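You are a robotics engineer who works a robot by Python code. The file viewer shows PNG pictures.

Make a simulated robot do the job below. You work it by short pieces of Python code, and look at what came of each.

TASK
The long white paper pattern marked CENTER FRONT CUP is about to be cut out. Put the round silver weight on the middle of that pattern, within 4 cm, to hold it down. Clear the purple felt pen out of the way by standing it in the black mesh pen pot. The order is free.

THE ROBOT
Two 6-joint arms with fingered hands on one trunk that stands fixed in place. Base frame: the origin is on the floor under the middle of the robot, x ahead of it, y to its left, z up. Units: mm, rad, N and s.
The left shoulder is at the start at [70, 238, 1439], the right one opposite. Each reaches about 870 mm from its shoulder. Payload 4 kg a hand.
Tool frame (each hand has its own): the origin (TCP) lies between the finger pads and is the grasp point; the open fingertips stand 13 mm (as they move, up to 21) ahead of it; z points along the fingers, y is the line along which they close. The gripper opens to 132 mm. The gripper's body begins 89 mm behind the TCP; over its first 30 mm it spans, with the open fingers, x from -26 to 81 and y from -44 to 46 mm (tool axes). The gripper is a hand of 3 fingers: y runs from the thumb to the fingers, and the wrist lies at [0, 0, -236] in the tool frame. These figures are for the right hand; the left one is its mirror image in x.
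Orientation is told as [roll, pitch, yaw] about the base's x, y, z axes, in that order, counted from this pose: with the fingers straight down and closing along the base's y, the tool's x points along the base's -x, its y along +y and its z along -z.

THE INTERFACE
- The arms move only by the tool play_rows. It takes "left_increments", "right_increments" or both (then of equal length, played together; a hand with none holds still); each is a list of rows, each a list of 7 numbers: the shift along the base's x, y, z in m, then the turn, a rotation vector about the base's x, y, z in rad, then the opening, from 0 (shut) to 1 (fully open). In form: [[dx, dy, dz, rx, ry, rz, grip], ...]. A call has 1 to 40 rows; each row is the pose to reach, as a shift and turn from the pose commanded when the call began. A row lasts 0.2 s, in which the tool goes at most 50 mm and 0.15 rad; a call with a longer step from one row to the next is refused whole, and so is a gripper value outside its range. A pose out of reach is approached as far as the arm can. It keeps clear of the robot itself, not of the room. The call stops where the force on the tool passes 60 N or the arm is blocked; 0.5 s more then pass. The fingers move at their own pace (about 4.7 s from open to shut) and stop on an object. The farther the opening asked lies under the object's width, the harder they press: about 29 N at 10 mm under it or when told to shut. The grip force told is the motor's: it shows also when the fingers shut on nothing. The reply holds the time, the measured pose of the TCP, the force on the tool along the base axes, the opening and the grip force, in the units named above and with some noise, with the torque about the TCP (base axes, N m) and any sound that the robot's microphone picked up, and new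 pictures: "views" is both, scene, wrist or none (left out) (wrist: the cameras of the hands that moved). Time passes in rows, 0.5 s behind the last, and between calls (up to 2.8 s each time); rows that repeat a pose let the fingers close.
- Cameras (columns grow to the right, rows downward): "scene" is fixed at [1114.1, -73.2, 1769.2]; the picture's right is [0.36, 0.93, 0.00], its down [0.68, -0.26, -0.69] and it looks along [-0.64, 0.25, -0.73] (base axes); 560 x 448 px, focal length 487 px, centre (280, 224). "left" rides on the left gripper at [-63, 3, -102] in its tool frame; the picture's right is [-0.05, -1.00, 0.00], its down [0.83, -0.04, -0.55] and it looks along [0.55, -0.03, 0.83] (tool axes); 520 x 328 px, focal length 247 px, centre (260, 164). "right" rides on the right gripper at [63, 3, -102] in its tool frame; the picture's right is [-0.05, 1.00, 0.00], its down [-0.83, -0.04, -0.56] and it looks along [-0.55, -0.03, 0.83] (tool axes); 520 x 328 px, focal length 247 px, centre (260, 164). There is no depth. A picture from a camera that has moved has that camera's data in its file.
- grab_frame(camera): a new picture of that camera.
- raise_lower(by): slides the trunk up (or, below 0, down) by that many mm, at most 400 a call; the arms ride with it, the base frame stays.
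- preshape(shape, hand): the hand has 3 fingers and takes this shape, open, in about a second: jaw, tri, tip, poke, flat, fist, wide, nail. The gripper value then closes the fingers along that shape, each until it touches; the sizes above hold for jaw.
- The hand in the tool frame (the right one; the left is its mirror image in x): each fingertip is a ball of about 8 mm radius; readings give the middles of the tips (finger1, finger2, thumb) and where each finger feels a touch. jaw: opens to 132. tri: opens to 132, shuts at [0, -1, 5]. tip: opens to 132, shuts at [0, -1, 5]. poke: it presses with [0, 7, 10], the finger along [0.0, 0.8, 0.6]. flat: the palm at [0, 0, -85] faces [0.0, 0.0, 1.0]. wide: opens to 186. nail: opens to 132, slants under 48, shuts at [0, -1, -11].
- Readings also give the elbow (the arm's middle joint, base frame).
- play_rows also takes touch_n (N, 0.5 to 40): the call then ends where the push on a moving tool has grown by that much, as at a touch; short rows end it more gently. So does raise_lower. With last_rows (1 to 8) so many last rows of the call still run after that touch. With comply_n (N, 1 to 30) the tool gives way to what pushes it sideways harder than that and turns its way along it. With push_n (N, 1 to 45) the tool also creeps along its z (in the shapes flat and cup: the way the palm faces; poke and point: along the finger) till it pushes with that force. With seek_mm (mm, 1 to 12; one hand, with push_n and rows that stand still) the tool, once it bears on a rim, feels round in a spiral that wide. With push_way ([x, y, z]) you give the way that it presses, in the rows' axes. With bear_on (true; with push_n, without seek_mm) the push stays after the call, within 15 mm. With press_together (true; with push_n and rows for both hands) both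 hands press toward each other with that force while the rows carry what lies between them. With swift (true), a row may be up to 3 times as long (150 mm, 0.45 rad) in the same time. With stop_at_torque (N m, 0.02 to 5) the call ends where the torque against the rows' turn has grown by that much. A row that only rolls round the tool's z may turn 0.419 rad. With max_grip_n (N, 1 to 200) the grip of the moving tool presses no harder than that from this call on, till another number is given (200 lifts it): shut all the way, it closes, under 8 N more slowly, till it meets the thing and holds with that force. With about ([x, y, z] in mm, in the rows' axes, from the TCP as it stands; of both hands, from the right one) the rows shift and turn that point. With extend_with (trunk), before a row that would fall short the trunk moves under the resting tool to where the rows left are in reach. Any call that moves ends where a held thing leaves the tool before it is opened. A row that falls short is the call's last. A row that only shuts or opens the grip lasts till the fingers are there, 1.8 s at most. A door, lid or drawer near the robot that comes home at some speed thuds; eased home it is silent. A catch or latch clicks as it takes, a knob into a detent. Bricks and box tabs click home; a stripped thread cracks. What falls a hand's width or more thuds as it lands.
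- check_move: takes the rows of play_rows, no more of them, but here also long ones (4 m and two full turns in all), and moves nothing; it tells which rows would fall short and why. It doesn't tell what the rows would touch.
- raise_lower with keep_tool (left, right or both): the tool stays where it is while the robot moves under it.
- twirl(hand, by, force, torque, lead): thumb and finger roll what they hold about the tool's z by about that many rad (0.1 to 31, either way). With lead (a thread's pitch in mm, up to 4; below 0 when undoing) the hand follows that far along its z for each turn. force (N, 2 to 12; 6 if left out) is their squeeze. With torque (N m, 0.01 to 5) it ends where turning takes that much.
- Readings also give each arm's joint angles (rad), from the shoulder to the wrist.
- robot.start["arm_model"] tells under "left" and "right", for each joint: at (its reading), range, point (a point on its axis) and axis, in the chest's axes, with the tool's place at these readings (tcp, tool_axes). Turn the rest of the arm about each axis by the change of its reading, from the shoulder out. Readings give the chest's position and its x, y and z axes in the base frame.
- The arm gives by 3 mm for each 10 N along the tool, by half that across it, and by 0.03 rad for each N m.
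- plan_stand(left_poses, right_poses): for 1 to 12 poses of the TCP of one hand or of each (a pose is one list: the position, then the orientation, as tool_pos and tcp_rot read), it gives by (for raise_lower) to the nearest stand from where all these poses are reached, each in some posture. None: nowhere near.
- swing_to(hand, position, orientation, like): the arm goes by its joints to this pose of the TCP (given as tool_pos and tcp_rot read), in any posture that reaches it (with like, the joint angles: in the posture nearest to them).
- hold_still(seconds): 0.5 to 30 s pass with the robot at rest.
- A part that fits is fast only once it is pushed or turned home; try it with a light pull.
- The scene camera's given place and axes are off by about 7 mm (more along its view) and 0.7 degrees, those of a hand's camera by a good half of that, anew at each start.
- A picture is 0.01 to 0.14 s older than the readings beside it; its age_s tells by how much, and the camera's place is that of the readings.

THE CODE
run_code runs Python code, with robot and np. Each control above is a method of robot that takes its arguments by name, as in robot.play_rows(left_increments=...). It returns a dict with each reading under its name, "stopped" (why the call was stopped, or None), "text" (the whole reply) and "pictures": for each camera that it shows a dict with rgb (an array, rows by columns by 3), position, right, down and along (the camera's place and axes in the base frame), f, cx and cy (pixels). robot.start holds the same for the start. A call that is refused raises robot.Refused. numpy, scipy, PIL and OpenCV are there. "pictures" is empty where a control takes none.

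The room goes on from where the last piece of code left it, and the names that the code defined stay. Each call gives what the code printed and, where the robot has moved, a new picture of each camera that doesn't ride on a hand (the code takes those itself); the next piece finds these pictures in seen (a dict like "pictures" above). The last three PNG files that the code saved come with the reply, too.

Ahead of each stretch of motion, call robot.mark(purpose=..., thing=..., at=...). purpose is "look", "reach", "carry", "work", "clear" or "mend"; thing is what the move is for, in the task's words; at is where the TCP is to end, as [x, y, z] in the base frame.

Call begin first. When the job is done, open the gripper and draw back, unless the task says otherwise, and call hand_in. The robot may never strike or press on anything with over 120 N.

Request:
begin()

```text
The code runs in /workdir/runs/start0.
time_s: 0.0
left_tool_pos: [416.5, 462.4, 1176.6]
left_tcp_rot: [0.0, 0.002, 0.001]
left_wrist_force: [-0.7, 0.4, 0.4]
left_ft_torque: [0.02, 0.01, -0.03]
left_width: 131.8
left_gripper_force: 0.0
left_shape: jaw
left_fingertips: [[-11.7, 73.7, 4.9], [11.2, 73.8, 5.5], [0.3, -75.4, 4.4]]
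left_joint angles: [-0.288, 1.892, 0.0, 1.937, -1.377, 1.187, -1.196]
left_elbow: [127.4, 543.1, 1525.9]
right_tool_pos: [656.1, -236.8, 1160.9]
right_tcp_rot: [-0.001, 0.002, 0.001]
right_wrist_force: [0.6, -0.4, -0.5]
right_ft_torque: [-0.04, 0.0, 0.0]
right_width: 131.9
right_gripper_force: 0.0
right_shape: jaw
right_fingertips: [[12.4, 74.0, 4.7], [-12.3, 74.2, 4.7], [-0.4, -75.3, 4.7]]
right_joint angles: [0.997, 0.0, 0.0, 1.019, 0.0, -2.014, -1.571]
right_elbow: [356.4, -237.6, 1288.4]
trunk travel left (down, up): [-885.0, 55.0]
chest position: [4.7, 2.0, 1438.8]
chest axes: [[1.0, 0.0, -0.0029], [0.0, 1.0, -0.0011], [0.0029, 0.0011, 1.0]]
at 0 s; pictures: scene
```

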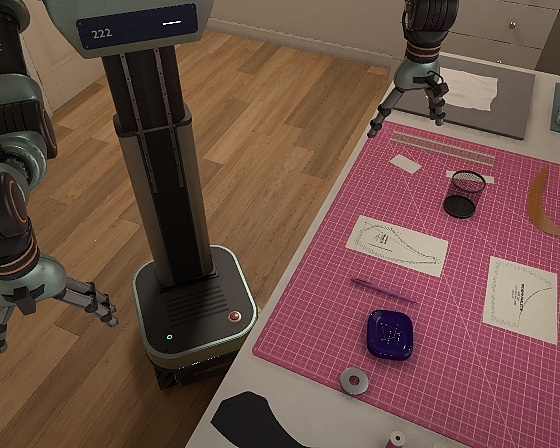

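```python
from PIL import Image
import cv2, json
print(robot.start.keys())
print(robot.start['arm_model'])
P={}
for c in ['scene','left','right']:
    r=robot.grab_frame(camera=c)
    P[c]=r['pictures'][c]
    print(c,{k:v for k,v in P[c].items() if k!='rgb'})
def save(p,name,s=2,box=None):
    im=Image.fromarray(np.asarray(p['rgb']).astype(np.uint8))
    if box: im=im.crop(box)
    im.resize((int(im.width*s),int(im.height*s)),Image.LANCZOS).save(name)
save(P['scene'],'s.png',4,(240,100,560,448))
save(P['left'],'l.png')
save(P['right'],'r.png')
```

```text
dict_keys(['stopped', 'text', 'time_s', 'left_tool_pos', 'left_tcp_rot', 'left_wrist_force', 'left_ft_torque', 'left_width', 'left_gripper_force', 'left_shape', 'left_fingertips', 'left_joint angles', 'left_elbow', 'right_tool_pos', 'right_tcp_rot', 'right_wrist_force', 'right_ft_torque', 'right_width', 'right_gripper_force', 'right_shape', 'right_fingertips', 'right_joint angles', 'right_elbow', 'trunk travel left (down, up)', 'chest position', 'chest axes', 'pictures', 'arm_model'])
{'left': {'at': [-0.28833, 1.89141, 0.0, 1.93714, -1.37637, 1.18613, -1.1952], 'range': [[-1.15192, 2.96706], [-0.40143, 2.56563], [0.0, 0.0], [0.03491, 2.51327], [-2.86234, 2.86234], [-2.00713, 2.00713], [-3.00197, 3.00197]], 'point': [[65.9, 166.3, 0.8], [65.9, 236.1, 0.9], [74.4, 327.4, 30.1], [123.0, 540.2, 89.7], [223.0, 532.5, 57.7], [408.4, 459.6, -22.1], [408.6, 459.7, -77.1]], 'axis': [[0.0, -1.0, -0.0011], [0.9595, 0.0003, -0.2816], [0.0, 0.0, 0.0], [-0.2672, 0.3161, -0.9103], [-0.8641, 0.3396, 0.3716], [0.3669, 0.9302, 0.003], [-0.0048, -0.0014, 1.0]], 'slides': [False, False, False, False, False, False, False], 'tcp': [409.5, 459.9, -258.4], 'tool_axes': [[-1.0, 0.0002, -0.0048], [0.0002, 1.0, 0.0014], [0.0048, 0.0014, -1.0]]},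 'right': {'at': [0.99588, 0.00035, 0.0, 1.0198, 0.00017, -2.01394, -1.5708], 'range': [[-1.15192, 2.96706], [-0.40143, 2.56563], [0.0, 0.0], [0.03491, 2.51327], [-2.86234, 2.86234], [-2.00713, 2.00713], [-3.00197, 3.00197]], 'point': [[65.9, -169.4, 0.4], [65.9, -239.2, 0.4], [146.7, -239.2, -51.7], [351.6, -239.1, -148.0], [455.5, -239.2, -131.2], [648.9, -239.3, -38.4], [649.1, -239.2, -93.4]], 'axis': [[0.0, -1.0, -0.0011], [-0.5413, 0.0009, -0.8408], [0.0, 0.0, 0.0], [-0.0002, -1.0, -0.0009], [0.9014, -0.0006, 0.433], [-0.0001, -1.0, -0.0011], [0.0047, 0.0011, -1.0]], 'slides': [False, False, False, False, False, False, False], 'tcp': [650.0, -239.1, -274.7], 'tool_axes': [[-1.0, 0.0002, -0.0047], [0.0002, 1.0, 0.0011], [0.0047, 0.0011, -1.0]]}}
scene {'position': array([1114.1,  -73.2, 1769.2]), 'right': array([0.364 , 0.9314, 0.    ]), 'down': array([ 0.6771, -0.2646, -0.6867]), 'along': array([-0.6396,  0.2499, -0.727 ]), 'f': 487.4, 'cx': 280.0, 'cy': 224.0, 'age_s': 0.058}
left {'position': array([ 479. ,  467. , 1279.6]), 'right': array([ 0.0521, -0.9987,  0.0013]), 'down': array([-0.8299, -0.0425,  0.5563]), 'along': array([-0.5555, -0.03  , -0.831 ]), 'f': 246.9, 'cx': 260.0, 'cy': 164.0, 'age_s': 0.047}
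right {'position': array([ 593.9, -231.7, 1262.7]), 'right': array([ 0.0525,  0.9986, -0.001 ]), 'down': array([ 0.8313, -0.0432,  0.5542]), 'along': array([ 0.5534, -0.0299, -0.8324]), 'f': 246.9, 'cx': 260.0, 'cy': 164.0, 'age_s': 0.048}
at 0 s; pictures: s.png, l.png, r.png
```

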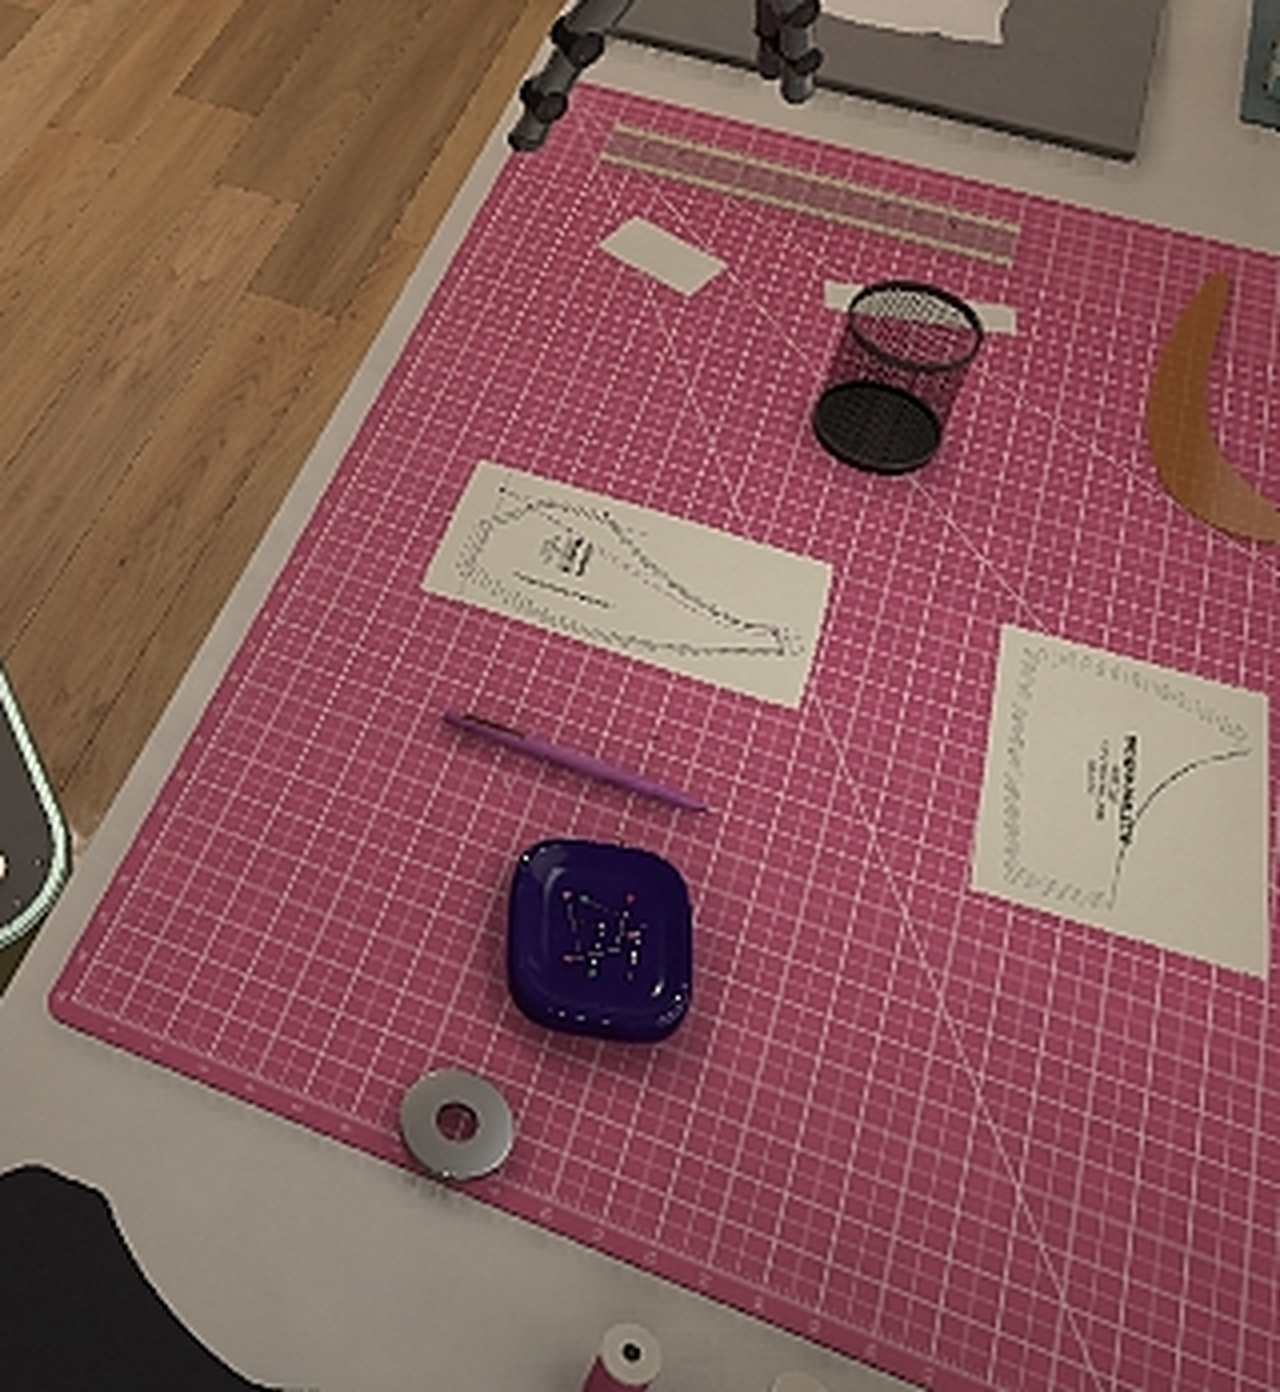

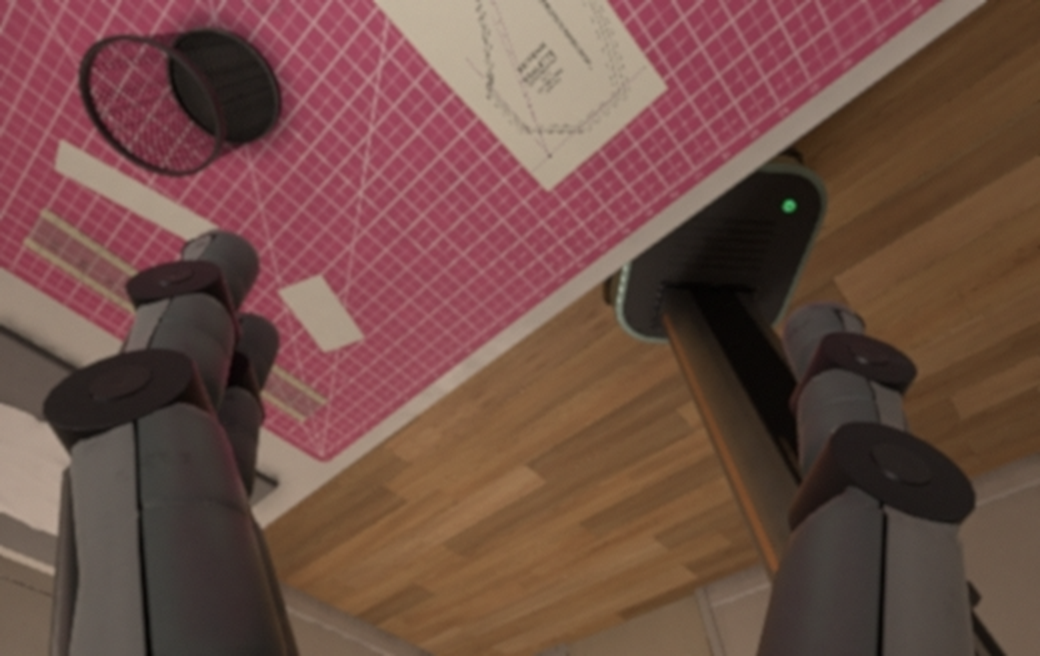

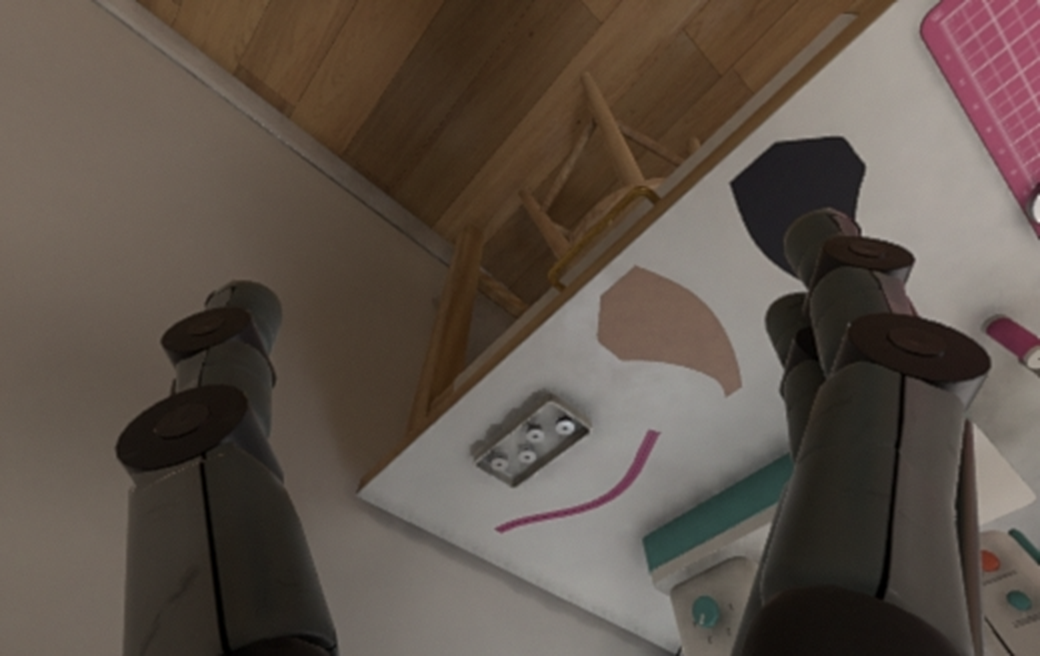

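```python
def avg(c,n=8):
    ps=[robot.grab_frame(camera=c)['pictures'][c] for i in range(n)]
    p=dict(ps[-1]); p['rgb']=np.mean([np.asarray(q['rgb'],float) for q in ps],0)
    for k in ['position','right','down','along']: p[k]=np.mean([q[k] for q in ps],0)
    return p
def ray(p,u,v):
    d=np.array(p['along'])+np.array(p['right'])*(u-p['cx'])/p['f']+np.array(p['down'])*(v-p['cy'])/p['f']
    return np.array(p['position']),d/np.linalg.norm(d)
def onz(p,u,v,z):
    o,d=ray(p,u,v); return o+d*(z-o[2])/d[2]
def tri(*rs):
    A=np.zeros((3,3));b=np.zeros(3)
    for o,d in rs:
        M=np.eye(3)-np.outer(d,d);A+=M;b+=M@o
    x=np.linalg.solve(A,b)
    return x,[np.linalg.norm(np.cross(x-o,d)) for o,d in rs]
def proj(p,x):
    d=np.array(x)-p['position'];z=d@p['along']
    return np.array([p['cx']+p['f']*(d@p['right'])/z,p['cy']+p['f']*(d@p['down'])/z])
np.set_printoptions(precision=2,suppress=True)
S=lambda x,y:(240+x/4,100+y/4)
for n,s,l in [('pat1',S(479,461),(549/2,191/2)),('pat2',S(421,588),(667/2,88/2)),('scr1',S(639,215),(327/2,352/2)),('scr2',S(598,245),(364/2,338/2)),('scr3',S(689,296),(320/2,274/2)),('scr4',S(728,264),(279/2,290/2)),('potrim',S(915,325),(152/2,104/2)),('potbot',S(877,427),(225/2,86/2))]:
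    print(n,tri(ray(P['scene'],*s),ray(P['left'],*l)))
for n,s,l in [('mat',S(48,1012),(921/2,27/2)),('fab',(211,421),(731/2,182/2))]:
    print(n,tri(ray(P['scene'],*s),ray(P['right'],*l)))
A={c:avg(c) for c in P}
save(A['scene'],'s.png',8,(335,205,455,315))
save(A['left'],'l.png',8,(210,0,340,100))
save(A['scene'],'s2.png',10,(325,355,385,410))
```

```text
pat1 (array([350.42, 440.46, 859.86]), [np.float64(10.191332568527205), np.float64(10.191332568527226)])
pat2 (array([434.43, 356.37, 858.34]), [np.float64(9.848201958966092), np.float64(9.848201958965879)])
scr1 (array([197.27, 643.52, 894.39]), [np.float64(12.903890300312025), np.float64(12.903890300311785)])
scr2 (array([204.85, 609.6 , 881.61]), [np.float64(11.215921412133367), np.float64(11.215921412133344)])
scr3 (array([258.81, 653.67, 858.97]), [np.float64(11.821539163862774), np.float64(11.821539163862791)])
scr4 (array([238.09, 698.41, 857.75]), [np.float64(12.519556994576378), np.float64(12.519556994576378)])
potrim (array([410.65, 714.95, 928.12]), [np.float64(9.001155764160385), np.float64(9.001155764160375)])
potbot (array([411.28, 711.63, 839.24]), [np.float64(10.29646049710396), np.float64(10.296460497103963)])
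mat (array([625.6 ,  55.04, 846.83]), [np.float64(0.021750019284657716), np.float64(0.021750019284696723)])
fab (array([731.23, -62.37, 848.89]), [np.float64(0.763979406904619), np.float64(0.7639794069046982)])
at 0 s; pictures: s.png, l.png, s2.png
```

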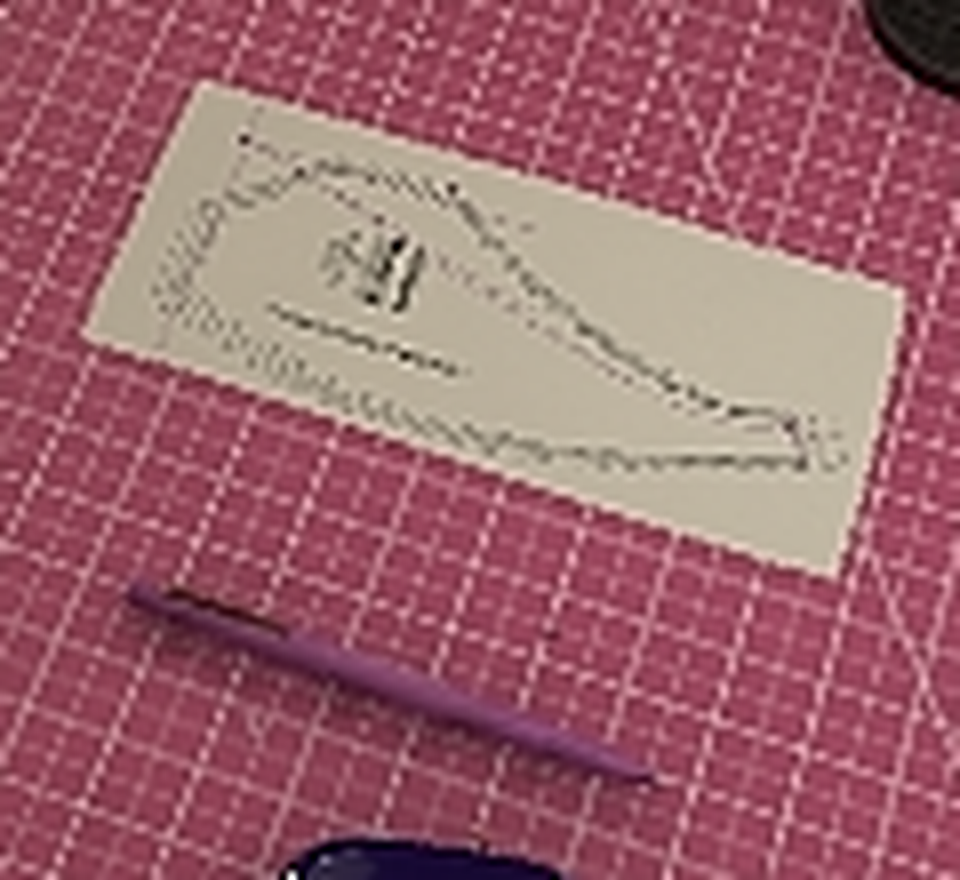

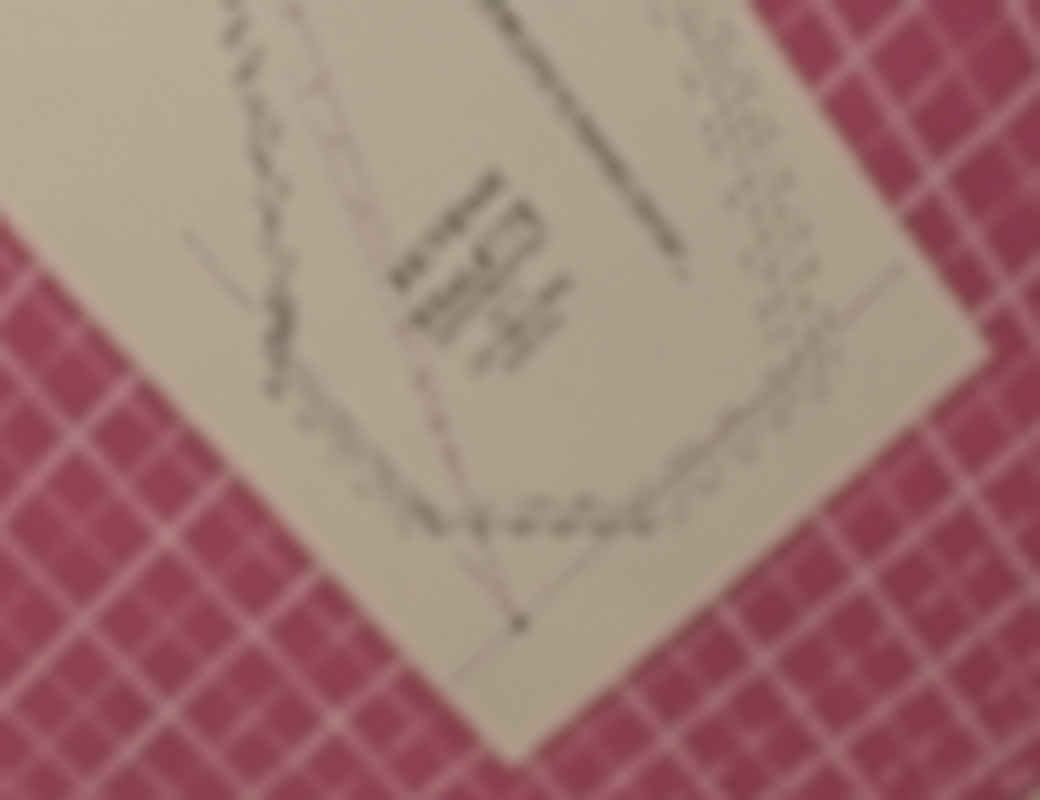

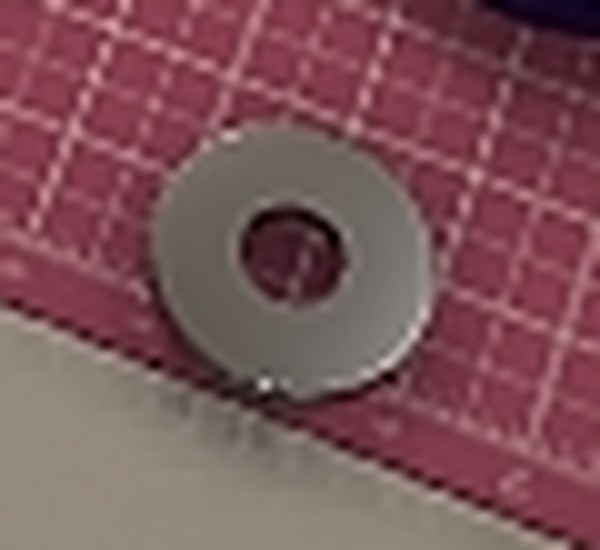

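```python
sc=A['scene']
Z=850
pts={'w':(325+29.3,355+26),'wl':(325+15.2,355+24),'wr':(325+43.7,355+28),'pen_a':(335+128/8,205+592/8),'pen_b':(335+655/8,205+780/8),
'p1':(335+202/8,205+80/8),'p2':(335+82/8,205+335/8),'p3':(335+838/8,205+578/8),'p4':(335+905/8,205+293/8),'potb':S(877,427),'dish':S(598,940)}
for k,v in pts.items(): print(k,onz(sc,*v,Z))
def rect(p,z,x0,x1,y0,y1,s=1.5):
    # up = +x, left = +y
    H=int((x1-x0)*s);W=int((y1-y0)*s)
    X=x1-(np.arange(H)+.5)/s;Y=y1-(np.arange(W)+.5)/s
    XX,YY=np.meshgrid(X,Y,indexing='ij')
    D=np.stack([XX,YY,np.full_like(XX,z)],-1)-p['position']
    zz=D@p['along']
    U=p['cx']+p['f']*(D@p['right'])/zz-.5;V=p['cy']+p['f']*(D@p['down'])/zz-.5
    U[zz<1]=-10
    return cv2.remap(np.asarray(p['rgb']).astype(np.uint8),U.astype(np.float32),V.astype(np.float32),cv2.INTER_CUBIC)
Image.fromarray(rect(sc,Z,50,1000,-100,950,1)).save('a.png')
Image.fromarray(rect(A['left'],Z,50,1000,-100,950,1)).save('b.png')
Image.fromarray(rect(A['right'],Z,50,1000,-100,950,1)).save('c.png')
```

```text
w [759.29 224.07 850.  ]
wl [745.29 199.82 850.  ]
wr [773.42 248.74 850.  ]
pen_a [531.19 333.24 850.  ]
pen_b [644.05 441.32 850.  ]
p1 [352.08 452.   850.  ]
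p2 [437.21 365.28 850.  ]
p3 [602.57 529.95 850.  ]
p4 [515.56 613.43 850.  ]
potb [421.2  714.02 850.  ]
dish [694.12 341.86 850.  ]
at 0 s; pictures: a.png, b.png, c.png
```

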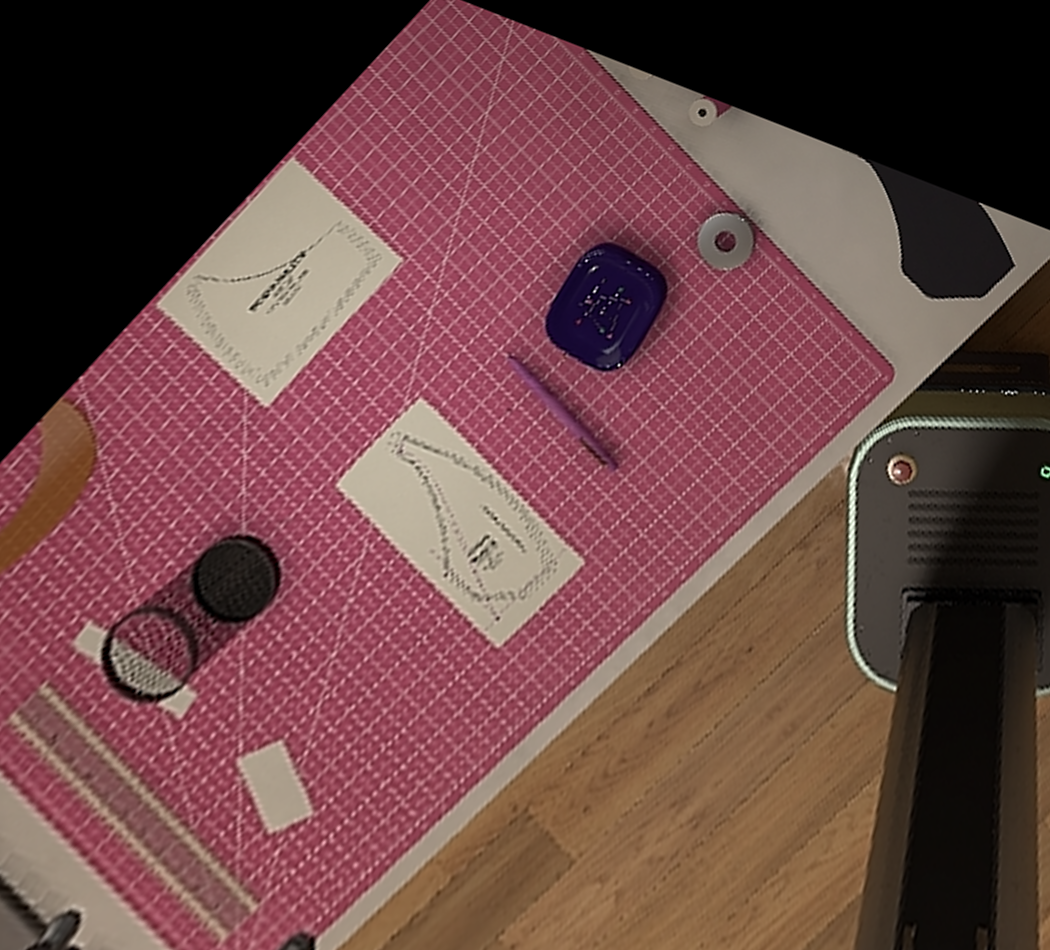

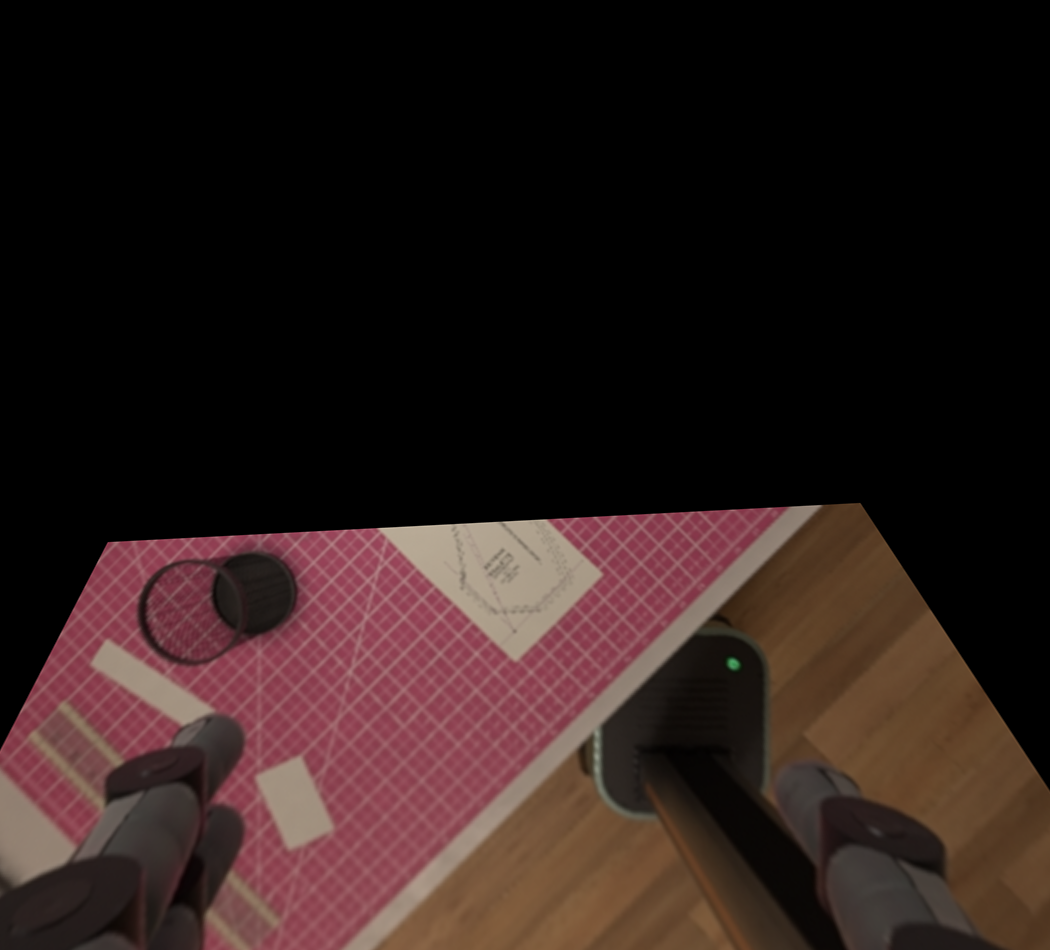

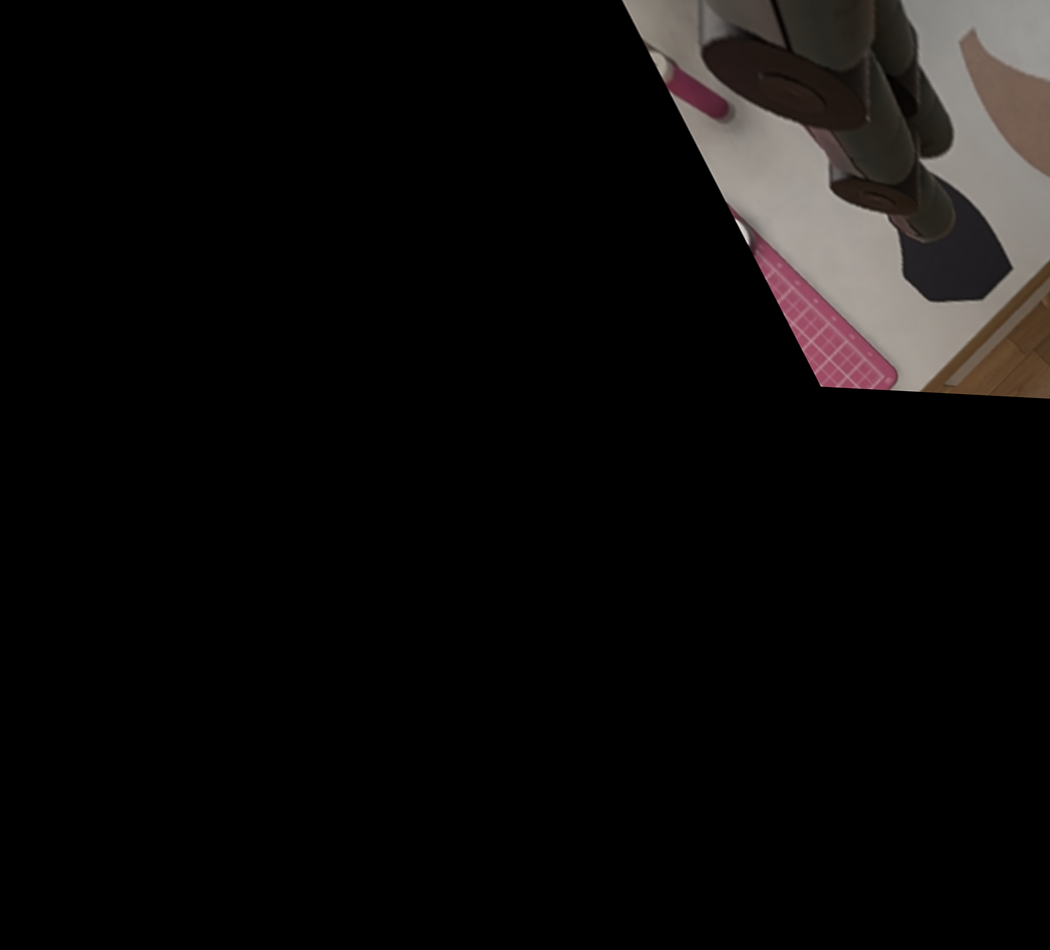

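```python
from scipy.spatial.transform import Rotation as Rot
from scipy.optimize import least_squares
save(A['right'],'r.png',14,(480,75,520,130))
R0=np.diag([-1.,1,-1])
def Rof(rpy): return Rot.from_euler('xyz',rpy).as_matrix()@R0
def rpyof(R): return Rot.from_matrix(R@R0.T).as_euler('xyz')
M=robot.start['arm_model']['left']
CA=np.array(robot.start['chest axes']).T
def fk(q,cz):
    R=np.eye(3);t=np.zeros(3);ps=[]
    for i in range(7):
        p=np.array(M['point'][i]);a=np.array(M['axis'][i])
        ps.append(R@p+t)
        if np.linalg.norm(a)>0:
            Ri=Rot.from_rotvec(a/np.linalg.norm(a)*(q[i]-M['at'][i])).as_matrix()
            t=R@(p-Ri@p)+t;R=R@Ri
    c=np.array([4.7,2,cz])
    return CA@(R@np.array(M['tcp'])+t)+c,CA@R@np.array(M['tool_axes']).T,[CA@p+c for p in ps]
print(fk(robot.start['left_joint angles'],1438.8)[:2])
rg=np.array(M['range']);idx=[0,1,3,4,5,6]
def ik(p,R,cz,q0):
    def f(x):
        q=np.zeros(7);q[idx]=x
        pp,RR,_=fk(q,cz)
        return np.r_[pp-p,300*Rot.from_matrix(RR@R.T).as_rotvec()]
    s=least_squares(f,np.clip(np.array(q0)[idx],rg[idx,0]+1e-3,rg[idx,1]-1e-3),bounds=(rg[idx,0],rg[idx,1]))
    q=np.zeros(7);q[idx]=s.x
    return q,np.linalg.norm(s.fun),fk(q,cz)[2][3]
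qd=[1.2,0,0,.6,0,-1.6,-1.57]
for cz in [1100,1140,1200]:
  for t in [10,12,14,16]:
    print(cz,t,ik(np.array([755,220,872]),Rof([0,-np.radians(t),0]),cz,qd),ik(np.array([755,220,872]),Rof([0,-np.radians(t),0]),cz,[1.2,0,0,.6,0,1.6,-1.57]))
for t in [0,8,10,12,14,16,20]:
    r=robot.plan_stand(left_poses=[[755,220,872,0,-np.radians(t),0]]);print(t,r['text'])
```

```text
(array([ 413.46,  461.96, 1178.96]), array([[-1.,  0.,  0.],
       [ 0.,  1.,  0.],
       [-0.,  0., -1.]]))
1100 10 (array([ 1.48, -0.03,  0.  ,  0.19, -0.01, -1.49,  1.6 ]), np.float64(3.7250982204218794), array([ 392.35,  229.03, 1102.41])) (array([ 1.21, -0.13,  0.  ,  0.71,  2.86,  1.7 , -1.5 ]), np.float64(67.04300560150935), array([ 378.08,  194.94, 1015.55]))
1100 12 (array([ 1.38, -0.03,  0.  ,  0.39, -0.01, -1.56,  1.6 ]), np.float64(4.742656670957193e-13), array([ 390.81,  228.78, 1068.94])) (array([ 1.18, -0.14,  0.  ,  0.76,  2.86,  1.7 , -1.5 ]), np.float64(64.34174039270724), array([ 375.62,  194.56, 1007.27]))
1100 14 (array([ 1.29, -0.03,  0.  ,  0.57, -0.02, -1.61,  1.6 ]), np.float64(7.731663137787945e-13), array([ 386.75,  228.46, 1040.72])) (array([ 1.15, -0.14,  0.  ,  0.81,  2.86,  1.69, -1.5 ]), np.float64(61.832253461260116), array([372.84, 194.19, 998.79]))
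1100 16 (array([ 1.23, -0.03,  0.  ,  0.68, -0.02, -1.63,  1.59]), np.float64(3.020891847784747e-13), array([ 382.55,  228.16, 1021.69])) (array([ 1.12, -0.14,  0.  ,  0.86,  2.86,  1.68, -1.5 ]), np.float64(59.49857027107071), array([369.78, 193.81, 990.25]))
1140 10 (array([ 1.42, -0.03,  0.  ,  0.19, -0.01, -1.43,  1.6 ]), np.float64(4.51879634981896), array([ 391.85,  229.05, 1122.33])) (array([ 1.16, -0.13,  0.  ,  0.67,  2.86,  1.62, -1.48]), np.float64(66.19369235182154), array([ 374.17,  195.37, 1042.28]))
1140 12 (array([ 1.33, -0.03,  0.  ,  0.36, -0.01, -1.48,  1.6 ]), np.float64(8.471206259709076e-13), array([ 389.07,  228.83, 1094.61])) (array([ 1.14, -0.13,  0.  ,  0.72,  2.86,  1.62, -1.48]), np.float64(63.51676680955513), array([ 371.18,  195.05, 1033.62]))
1140 14 (array([ 1.24, -0.03,  0.  ,  0.55, -0.02, -1.54,  1.6 ]), np.float64(2.9738419414462027e-13), array([ 383.12,  228.51, 1063.94])) (array([ 1.11, -0.14,  0.  ,  0.78,  2.86,  1.61, -1.48]), np.float64(61.04383080358193), array([ 367.82,  194.73, 1024.72]))
1140 16 (array([ 1.18, -0.03,  0.  ,  0.66, -0.02, -1.56,  1.6 ]), np.float64(1.384404999527999e-13), array([ 377.69,  228.21, 1044.47])) (array([ 1.08, -0.14,  0.  ,  0.83,  2.86,  1.6 , -1.49]), np.float64(58.75479432351414), array([ 364.16,  194.39, 1015.83]))
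1200 10 (array([ 1.33, -0.03,  0.  ,  0.19, -0.01, -1.32,  1.6 ]), np.float64(9.451250239948035), array([ 388.75,  229.14, 1152.35])) (array([ 1.13, -0.13,  0.  ,  0.54,  2.86,  1.47, -1.44]), np.float64(65.42633746353789), array([ 371.32,  196.92, 1093.26]))
1200 12 (array([ 1.33, -0.03,  0.  ,  0.19, -0.01, -1.3 ,  1.6 ]), np.float64(3.23454304390498), array([ 388.61,  229.02, 1151.43])) (array([ 1.1 , -0.13,  0.  ,  0.6 ,  2.86,  1.46, -1.45]), np.float64(62.68828541226451), array([ 367.67,  196.7 , 1083.61]))
1200 14 (array([ 1.22, -0.03,  0.  ,  0.4 , -0.02, -1.37,  1.6 ]), np.float64(3.6676052483332446e-13), array([ 381.31,  228.77, 1116.85])) (array([ 1.07, -0.13,  0.  ,  0.66,  2.86,  1.46, -1.45]), np.float64(60.19754579871169), array([ 363.43,  196.45, 1073.45]))
1200 16 (array([ 1.13, -0.03,  0.  ,  0.56, -0.02, -1.41,  1.6 ]), np.float64(9.293434107071833e-13), array([ 373.06,  228.47, 1090.72])) (array([ 1.03, -0.13,  0.  ,  0.72,  2.86,  1.46, -1.45]), np.float64(57.918974357850885), array([ 358.78,  196.19, 1063.29]))
0 by: None
8 by: None
10 by: None
12 by: None
14 by: None
16 by: None
20 by: -300.0
at 0 s; pictures: scene, r.png
```

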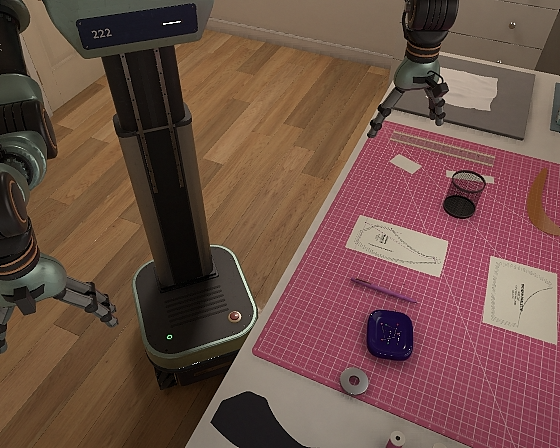

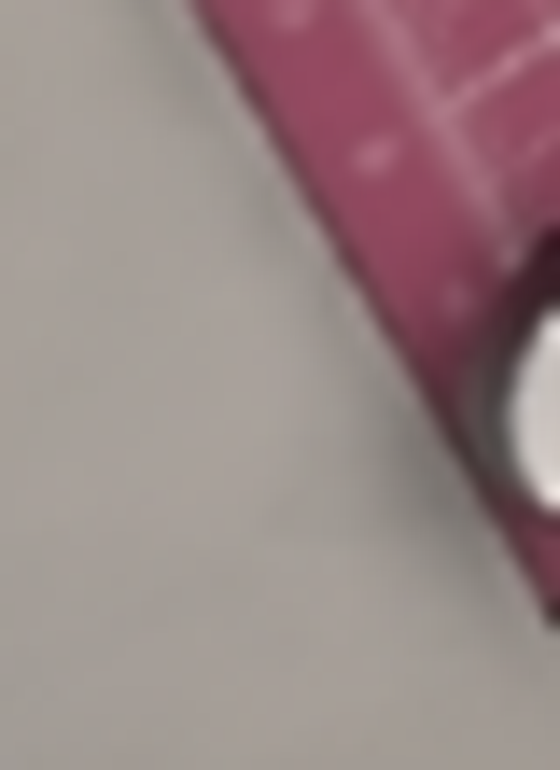

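```python
print(proj(A['right'],[755,195,850]),proj(A['right'],[755,195,860]))
for t in [0,10,12,14,16,18]:
    r=robot.check_move(right_increments=[[.099,.017,.04,0,-np.radians(t),0,1]]);print(t,r['text'])
for t in [17,18,19]:
    r=robot.plan_stand(left_poses=[[755,220,872,0,-np.radians(t),0]]);print(t,r['text'])
r=robot.check_move(left_increments=[[.33,-.24,.06,0,-np.radians(16),0,1]]);print(r['text'])
print(r.keys())
```

```text
[515.75  97.43] [520.91  99.4 ]
0 right hand would fall short: row 1 (row 1: the arm is stretched; short by 49.0 mm and 0.0 rad; no clear posture reaches the last pose from here; it does with the tool turned by [0.0, -0.524, 0.0] rad about the base axes; with extend_with the robot looks for a place from which the rows are in reach)
right fingertips at the last pose, as now bent (base frame): [[742.0, -147.0, 1196.0], [766.0, -147.0, 1196.0], [754.0, -296.0, 1197.0]]
10 right hand would fall short: row 1 (row 1: the arm is stretched; short by 8.0 mm and 0.017 rad; no clear posture reaches the last pose from here; it does with the tool turned by [0.0, -0.262, 0.0] rad about the base axes; with extend_with the robot looks for a place from which the rows are in reach)
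right fingertips at the last pose, as now bent (base frame): [[743.0, -147.0, 1194.0], [767.0, -147.0, 1198.0], [755.0, -296.0, 1197.0]]
12 every row is in reach
right fingertips at the last pose, as now bent (base frame): [[743.0, -147.0, 1194.0], [767.0, -147.0, 1199.0], [755.0, -296.0, 1197.0]]
14 every row is in reach
right fingertips at the last pose, as now bent (base frame): [[744.0, -147.0, 1193.0], [767.0, -147.0, 1199.0], [755.0, -296.0, 1197.0]]
16 every row is in reach
right fingertips at the last pose, as now bent (base frame): [[744.0, -147.0, 1193.0], [767.0, -147.0, 1200.0], [755.0, -296.0, 1197.0]]
18 every row is in reach
right fingertips at the last pose, as now bent (base frame): [[744.0, -147.0, 1193.0], [767.0, -147.0, 1200.0], [755.0, -296.0, 1197.0]]
17 by: None
18 by: None
19 by: None
left hand would fall short: row 1 (row 1: joint 2 at its end (1 is at the shoulder); short by 296.0 mm and 0.209 rad; another posture of the arm reaches the last pose; with extend_with the robot looks for a place from which the rows are in reach)
left fingertips at the last pose, as now bent (base frame): [[757.0, 296.0, 1236.0], [734.0, 296.0, 1230.0], [745.0, 147.0, 1234.0]]
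dict_keys(['stopped', 'text', 'left hand would fall short', 'left fingertips at the last pose, as now bent (base frame)', 'pictures'])
at 0 s; pictures: scene
```

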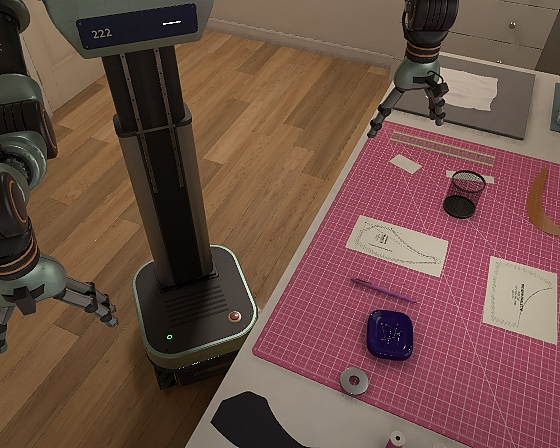

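```python
qd=[1.2,0,0,.6,0,-1.6,1.57]
d=np.radians
for cz in [1140,1170,1200,1300,1400]:
    print('cz',cz)
    for n,p,rpy in [('w',[755,220,872],[0,-d(13),0]),('pat0',[470,480,872],[0,-d(13),0]),('pat',[470,480,872],[0,-d(13),d(30)]),('patup',[470,480,930],[0,-d(13),d(30)]),('pen',[600,400,870],[0,0,d(44)]),('penup',[600,400,930],[0,0,d(44)]),('pot',[410,705,1090],[0,-d(80),d(55)]),('pot',[410,705,1090],[0,-d(80),d(90)]),('potlow',[410,705,990],[0,-d(80),d(90)]),('pot',[410,705,1090],[0,-d(80),d(110)]),('potlow',[410,705,990],[0,-d(80),d(110)])]:
        q,e,el=ik(np.array(p),Rof(rpy),cz,qd);print(n,np.degrees(rpy),q,round(e,1),el)
q0=np.array(robot.start['left_joint angles'])
for yaw,qq in [(0,qd),(np.pi,[1.2,0,0,.6,0,-1.6,-1.57])]:
    q1,e,_=ik(np.array([735,225,1260]),Rof([0,-d(14),yaw]),1438.8,qq);print(q1,e)
    for s in np.linspace(0,1,9):
        p,R,ps=fk(q0+(q1-q0)*s,1438.8);print(p,R[:,2],ps[3])
```

```text
cz 1140
w [  0. -13.   0.] [ 1.28 -0.03  0.    0.47 -0.01 -1.52  1.6 ] 0.0 [ 385.96  228.66 1076.65]
pat0 [  0. -13.   0.] [ 0.11  1.26  0.    1.88  1.24 -1.55  1.86] 0.0 [ 111.1   543.62 1047.5 ]
pat [  0. -13.  30.] [ 0.21  1.09  0.    1.91  1.01 -1.77  2.37] 0.0 [ 131.17  522.32 1001.97]
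patup [  0. -13.  30.] [ 0.37  1.1   0.    1.92  1.07 -1.92  2.37] 0.0 [ 150.41  524.24 1016.43]
pen [ 0.  0. 44.] [ 0.9   0.36  0.    1.11  0.26 -2.01  2.17] 27.3 [324.41 350.58 977.51]
penup [ 0.  0. 44.] [ 1.18  0.33  0.    0.79  0.14 -2.01  2.09] 53.5 [ 362.78  340.49 1052.34]
pot [  0. -80.  55.] [ 0.06  1.49  0.    1.96  0.14 -1.59  3.  ] 108.4 [ 101.91  557.49 1115.31]
pot [  0. -80.  90.] [ 0.12  1.35  0.    1.92 -0.05 -1.95  3.  ] 0.7 [ 108.85  551.07 1075.54]
potlow [  0. -80.  90.] [ 0.04  1.08  0.    1.85 -0.33 -1.85  3.  ] 6.6 [107.14 520.51 990.33]
pot [  0. -80. 110.] [ 0.58  0.81  0.    1.6  -0.81 -1.97  2.57] 0.0 [216.11 470.22 971.43]
potlow [  0. -80. 110.] [ 0.4   0.76  0.    1.54 -0.77 -1.93  2.81] 0.0 [188.1  458.2  937.04]
cz 1170
w [  0. -13.   0.] [ 1.26 -0.03  0.    0.4  -0.02 -1.44  1.6 ] 0.0 [ 384.93  228.76 1101.73]
pat0 [  0. -13.   0.] [ 0.07  1.21  0.    1.86  1.18 -1.52  1.84] 0.0 [ 108.1   537.84 1059.22]
pat [  0. -13.  30.] [ 0.16  1.05  0.    1.9   0.96 -1.72  2.35] 0.0 [ 124.76  516.73 1018.6 ]
patup [  0. -13.  30.] [ 0.28  1.11  0.    1.92  1.05 -1.84  2.38] 0.0 [ 139.    524.76 1040.94]
pen [ 0.  0. 44.] [ 0.83  0.36  0.    1.17  0.27 -2.01  2.19] 10.5 [311.89 350.71 989.57]
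penup [ 0.  0. 44.] [ 1.01  0.35  0.    0.99  0.22 -2.01  2.14] 42.3 [ 341.93  347.05 1035.81]
pot [  0. -80.  55.] [ 0.    1.4   0.    1.95  0.03 -1.58  3.  ] 108.8 [ 100.57  554.09 1116.8 ]
pot [  0. -80.  90.] [ 0.1   1.27  0.    1.91 -0.13 -1.93  3.  ] 2.9 [ 109.29  544.45 1079.49]
potlow [  0. -80.  90.] [ 0.03  0.99  0.    1.8  -0.42 -1.81  3.  ] 8.6 [106.47 506.59 996.53]
pot [  0. -80. 110.] [ 0.51  0.8   0.    1.59 -0.79 -1.97  2.64] 0.0 [205.69 468.67 990.98]
potlow [  0. -80. 110.] [ 0.36  0.73  0.    1.5  -0.78 -1.91  2.87] 0.0 [183.27 451.23 957.13]
cz 1200
w [  0. -13.   0.] [ 1.32 -0.03  0.    0.19 -0.01 -1.28  1.6 ] 0.1 [ 388.53  228.97 1150.95]
pat0 [  0. -13.   0.] [ 0.04  1.14  0.    1.84  1.11 -1.5   1.81] 0.0 [ 105.56  529.22 1067.59]
pat [  0. -13.  30.] [ 0.11  1.    0.    1.87  0.89 -1.68  2.33] 0.0 [ 119.56  508.39 1032.62]
patup [  0. -13.  30.] [ 0.21  1.09  0.    1.91  1.01 -1.77  2.37] 0.0 [ 130.69  522.04 1061.19]
pen [ 0.  0. 44.] [ 0.78  0.35  0.    1.18  0.27 -1.98  2.2 ] 0.0 [ 303.11  348.98 1007.41]
penup [ 0.  0. 44.] [ 0.9   0.36  0.    1.11  0.26 -2.01  2.17] 27.3 [ 324.41  350.58 1037.51]
pot [  0. -80.  55.] [-0.05  1.32  0.    1.94 -0.07 -1.55  3.  ] 108.0 [  96.57  548.63 1119.71]
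pot [  0. -80.  90.] [ 0.07  1.19  0.    1.89 -0.22 -1.9   3.  ] 4.6 [ 108.65  535.68 1083.74]
potlow [  0. -80.  90.] [ 0.03  0.91  0.    1.75 -0.5  -1.76  3.  ] 11.8 [ 106.96  491.03 1004.67]
pot [  0. -80. 110.] [ 0.46  0.79  0.    1.57 -0.78 -1.96  2.72] 0.0 [ 197.03  465.29 1010.65]
potlow [  0. -80. 110.] [ 0.34  0.69  0.    1.45 -0.79 -1.87  2.94] 0.0 [180.04 443.14 977.73]
cz 1300
w [  0. -13.   0.] [ 1.17 -0.03  0.    0.19 -0.02 -1.09  1.6 ] 19.1 [ 376.94  229.31 1202.  ]
pat0 [  0. -13.   0.] [-0.    0.89  0.    1.69  0.87 -1.42  1.67] 0.0 [  99.9   486.46 1097.76]
pat [  0. -13.  30.] [ 0.03  0.8   0.    1.73  0.67 -1.53  2.2 ] 0.0 [ 108.17  467.36 1077.62]
patup [  0. -13.  30.] [ 0.07  0.92  0.    1.82  0.8  -1.62  2.28] 0.0 [ 113.64  493.05 1108.69]
pen [ 0.  0. 44.] [ 0.7   0.32  0.    1.    0.25 -1.72  2.17] 0.0 [ 289.53  338.69 1086.97]
penup [ 0.  0. 44.] [ 0.74  0.34  0.    1.13  0.26 -1.88  2.19] 0.0 [ 295.5   345.53 1096.74]
pot [  0. -80.  55.] [-0.17  1.08  0.    1.86 -0.33 -1.41  3.  ] 99.8 [  74.36  521.26 1147.38]
pot [  0. -80.  90.] [ 0.03  0.91  0.    1.75 -0.5  -1.76  3.  ] 11.8 [ 106.96  491.03 1104.67]
potlow [  0. -80.  90.] [ 0.06  0.69  0.    1.56 -0.68 -1.61  3.  ] 35.8 [ 115.59  442.55 1055.91]
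pot [  0. -80. 110.] [ 0.34  0.69  0.    1.45 -0.79 -1.87  2.94] 0.0 [ 180.04  443.14 1077.73]
potlow [  0. -80. 110.] [ 0.31  0.59  0.    1.3  -0.82 -1.78  3.  ] 36.9 [ 180.16  416.55 1055.96]
cz 1400
w [  0. -13.   0.] [ 1.02 -0.03  0.    0.19 -0.02 -0.89  1.6 ] 51.2 [ 358.89  229.86 1257.49]
pat0 [  0. -13.   0.] [ 0.02  0.67  0.    1.44  0.69 -1.27  1.49] 0.0 [ 106.39  436.71 1149.65]
pat [  0. -13.  30.] [ 0.04  0.6   0.    1.48  0.5  -1.33  2.06] 0.0 [ 110.7   420.21 1138.05]
patup [  0. -13.  30.] [ 0.03  0.71  0.    1.64  0.59 -1.46  2.14] 0.0 [ 106.97  447.41 1158.6 ]
pen [ 0.  0. 44.] [ 0.77  0.27  0.    0.58  0.2  -1.37  2.11] 0.0 [ 306.39  324.34 1198.99]
penup [ 0.  0. 44.] [ 0.7   0.3   0.    0.88  0.23 -1.6   2.15] 0.0 [ 290.64  333.31 1185.65]
pot [  0. -80.  55.] [-0.22  0.9   0.    1.73 -0.48 -1.23  3.  ] 92.7 [  56.78  489.89 1200.36]
pot [  0. -80.  90.] [ 0.06  0.69  0.    1.56 -0.68 -1.61  3.  ] 35.8 [ 115.59  442.55 1155.91]
potlow [  0. -80.  90.] [ 0.09  0.58  0.    1.36 -0.73 -1.47  3.  ] 75.0 [ 124.38  413.55 1135.97]
pot [  0. -80. 110.] [ 0.31  0.59  0.    1.3  -0.82 -1.78  3.  ] 36.9 [ 180.16  416.55 1155.96]
potlow [  0. -80. 110.] [ 0.29  0.53  0.    1.17 -0.79 -1.68  3.  ] 90.4 [ 178.09  399.94 1143.78]
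[ 1.26 -0.02  0.    0.8  -0.01 -1.81  1.59] 2.9584919695549804e-12
[ 413.46  461.96 1178.96] [ 0.  0. -1.] [ 127.98  542.24 1527.74]
[ 543.78  434.58 1248.84] [ 0.54 -0.35 -0.76] [ 102.82  557.55 1462.44]
[ 636.19  477.83 1369.06] [ 0.91 -0.34 -0.23] [ 105.27  554.64 1392.07]
[ 669.75  579.03 1456.93] [0.97 0.   0.24] [ 134.84  533.67 1329.09]
[ 674.88  678.71 1454.6 ] [0.83 0.46 0.33] [ 185.79  495.84 1284.58]
[ 694.86  705.23 1372.73] [0.67 0.74 0.03] [ 248.26  443.32 1266.2 ]
[ 737.91  618.98 1276.79] [ 0.58  0.69 -0.43] [ 310.03  379.08 1276.71]
[ 766.88  437.46 1232.35] [ 0.48  0.36 -0.8 ] [ 358.83  306.81 1313.46]
[ 735.  225. 1260.] [ 0.24  0.   -0.97] [ 384.61  230.62 1368.87]
[ 1.56 -0.02  0.    0.19  0.   -1.85 -1.55] 67.24572316348267
[ 413.46  461.96 1178.96] [ 0.  0. -1.] [ 127.98  542.24 1527.74]
[ 560.76  469.66 1270.15] [ 0.6  -0.3  -0.74] [ 101.93  557.53 1463.84]
[ 646.17  558.83 1402.5 ] [ 0.97 -0.2  -0.16] [ 108.65  554.7  1395.2 ]
[ 656.79  696.19 1472.39] [0.94 0.22 0.26] [ 146.62  533.9  1337.54]
[ 647.33  799.81 1426.85] [0.71 0.67 0.23] [ 207.3   496.32 1304.13]
[ 671.61  792.51 1308.43] [ 0.51  0.84 -0.19] [ 277.    444.09 1302.91]
[ 721.75  654.68 1210.17] [ 0.38  0.65 -0.66] [ 339.86  380.17 1334.68]
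[ 739.82  437.36 1194.09] [ 0.21  0.27 -0.94] [ 381.33  308.18 1392.93]
[ 682.    225.96 1255.72] [-0.11 -0.   -0.99] [ 391.39  232.23 1465.15]
at 0 s; pictures: none, as the robot has not moved
```

```python
tp=np.array([725,222,1250.]);rp=[0,d(14),np.pi]
q1,e,_=ik(tp,Rof(rp),1438.8,[1.2,0,0,.6,0,-1.6,-1.57]);print(q1,e)
robot.mark(purpose='reach',thing='round silver weight',at=[755,220,872])
try:
    r=robot.swing_to(hand='left',position=tp.tolist(),orientation=rp,like=q1.tolist());print(r['text'])
    L1=avg('left',3);save(L1,'l.png')
except robot.Refused as e: print('refused',e)
```

```text
[ 1.19 -0.03  0.    0.9  -0.02 -1.85 -1.55] 5.037566313900631e-13
time_s: 7.3
left_tool_pos: [725.0, 220.7, 1250.4]
left_tcp_rot: [0.002, 0.247, -3.139]
left_wrist_force: [-0.1, 0.5, -0.1]
left_ft_torque: [0.0, -0.02, -0.01]
left_width: 131.8
left_gripper_force: 0.1
left_shape: jaw
left_fingertips: [[-11.7, 73.7, 4.9], [11.2, 73.8, 5.5], [0.3, -75.4, 4.4]]
left_joint angles: [1.176, -0.03, 0.0, 0.944, -0.019, -1.871, -1.55]
left_elbow: [378.0, 230.0, 1345.9]
right_tool_pos: [656.4, -237.3, 1160.4]
right_tcp_rot: [-0.001, 0.002, 0.001]
right_wrist_force: [0.9, 0.8, 0.6]
right_ft_torque: [0.0, -0.03, 0.02]
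right_width: 131.9
right_gripper_force: 0.0
right_shape: jaw
right_fingertips: [[12.4, 74.0, 4.7], [-12.3, 74.2, 4.7], [-0.4, -75.3, 4.7]]
right_joint angles: [0.993, 0.0, 0.0, 1.03, -0.002, -2.021, -1.571]
right_elbow: [355.3, -237.8, 1288.8]
trunk travel left (down, up): [-885.0, 55.0]
chest position: [5.1, -0.0, 1437.8]
chest axes: [[1.0, 0.0, -0.004], [0.0, 1.0, 0.0], [0.004, 0.0, 1.0]]
at 7 s; pictures: scene, l.png
```

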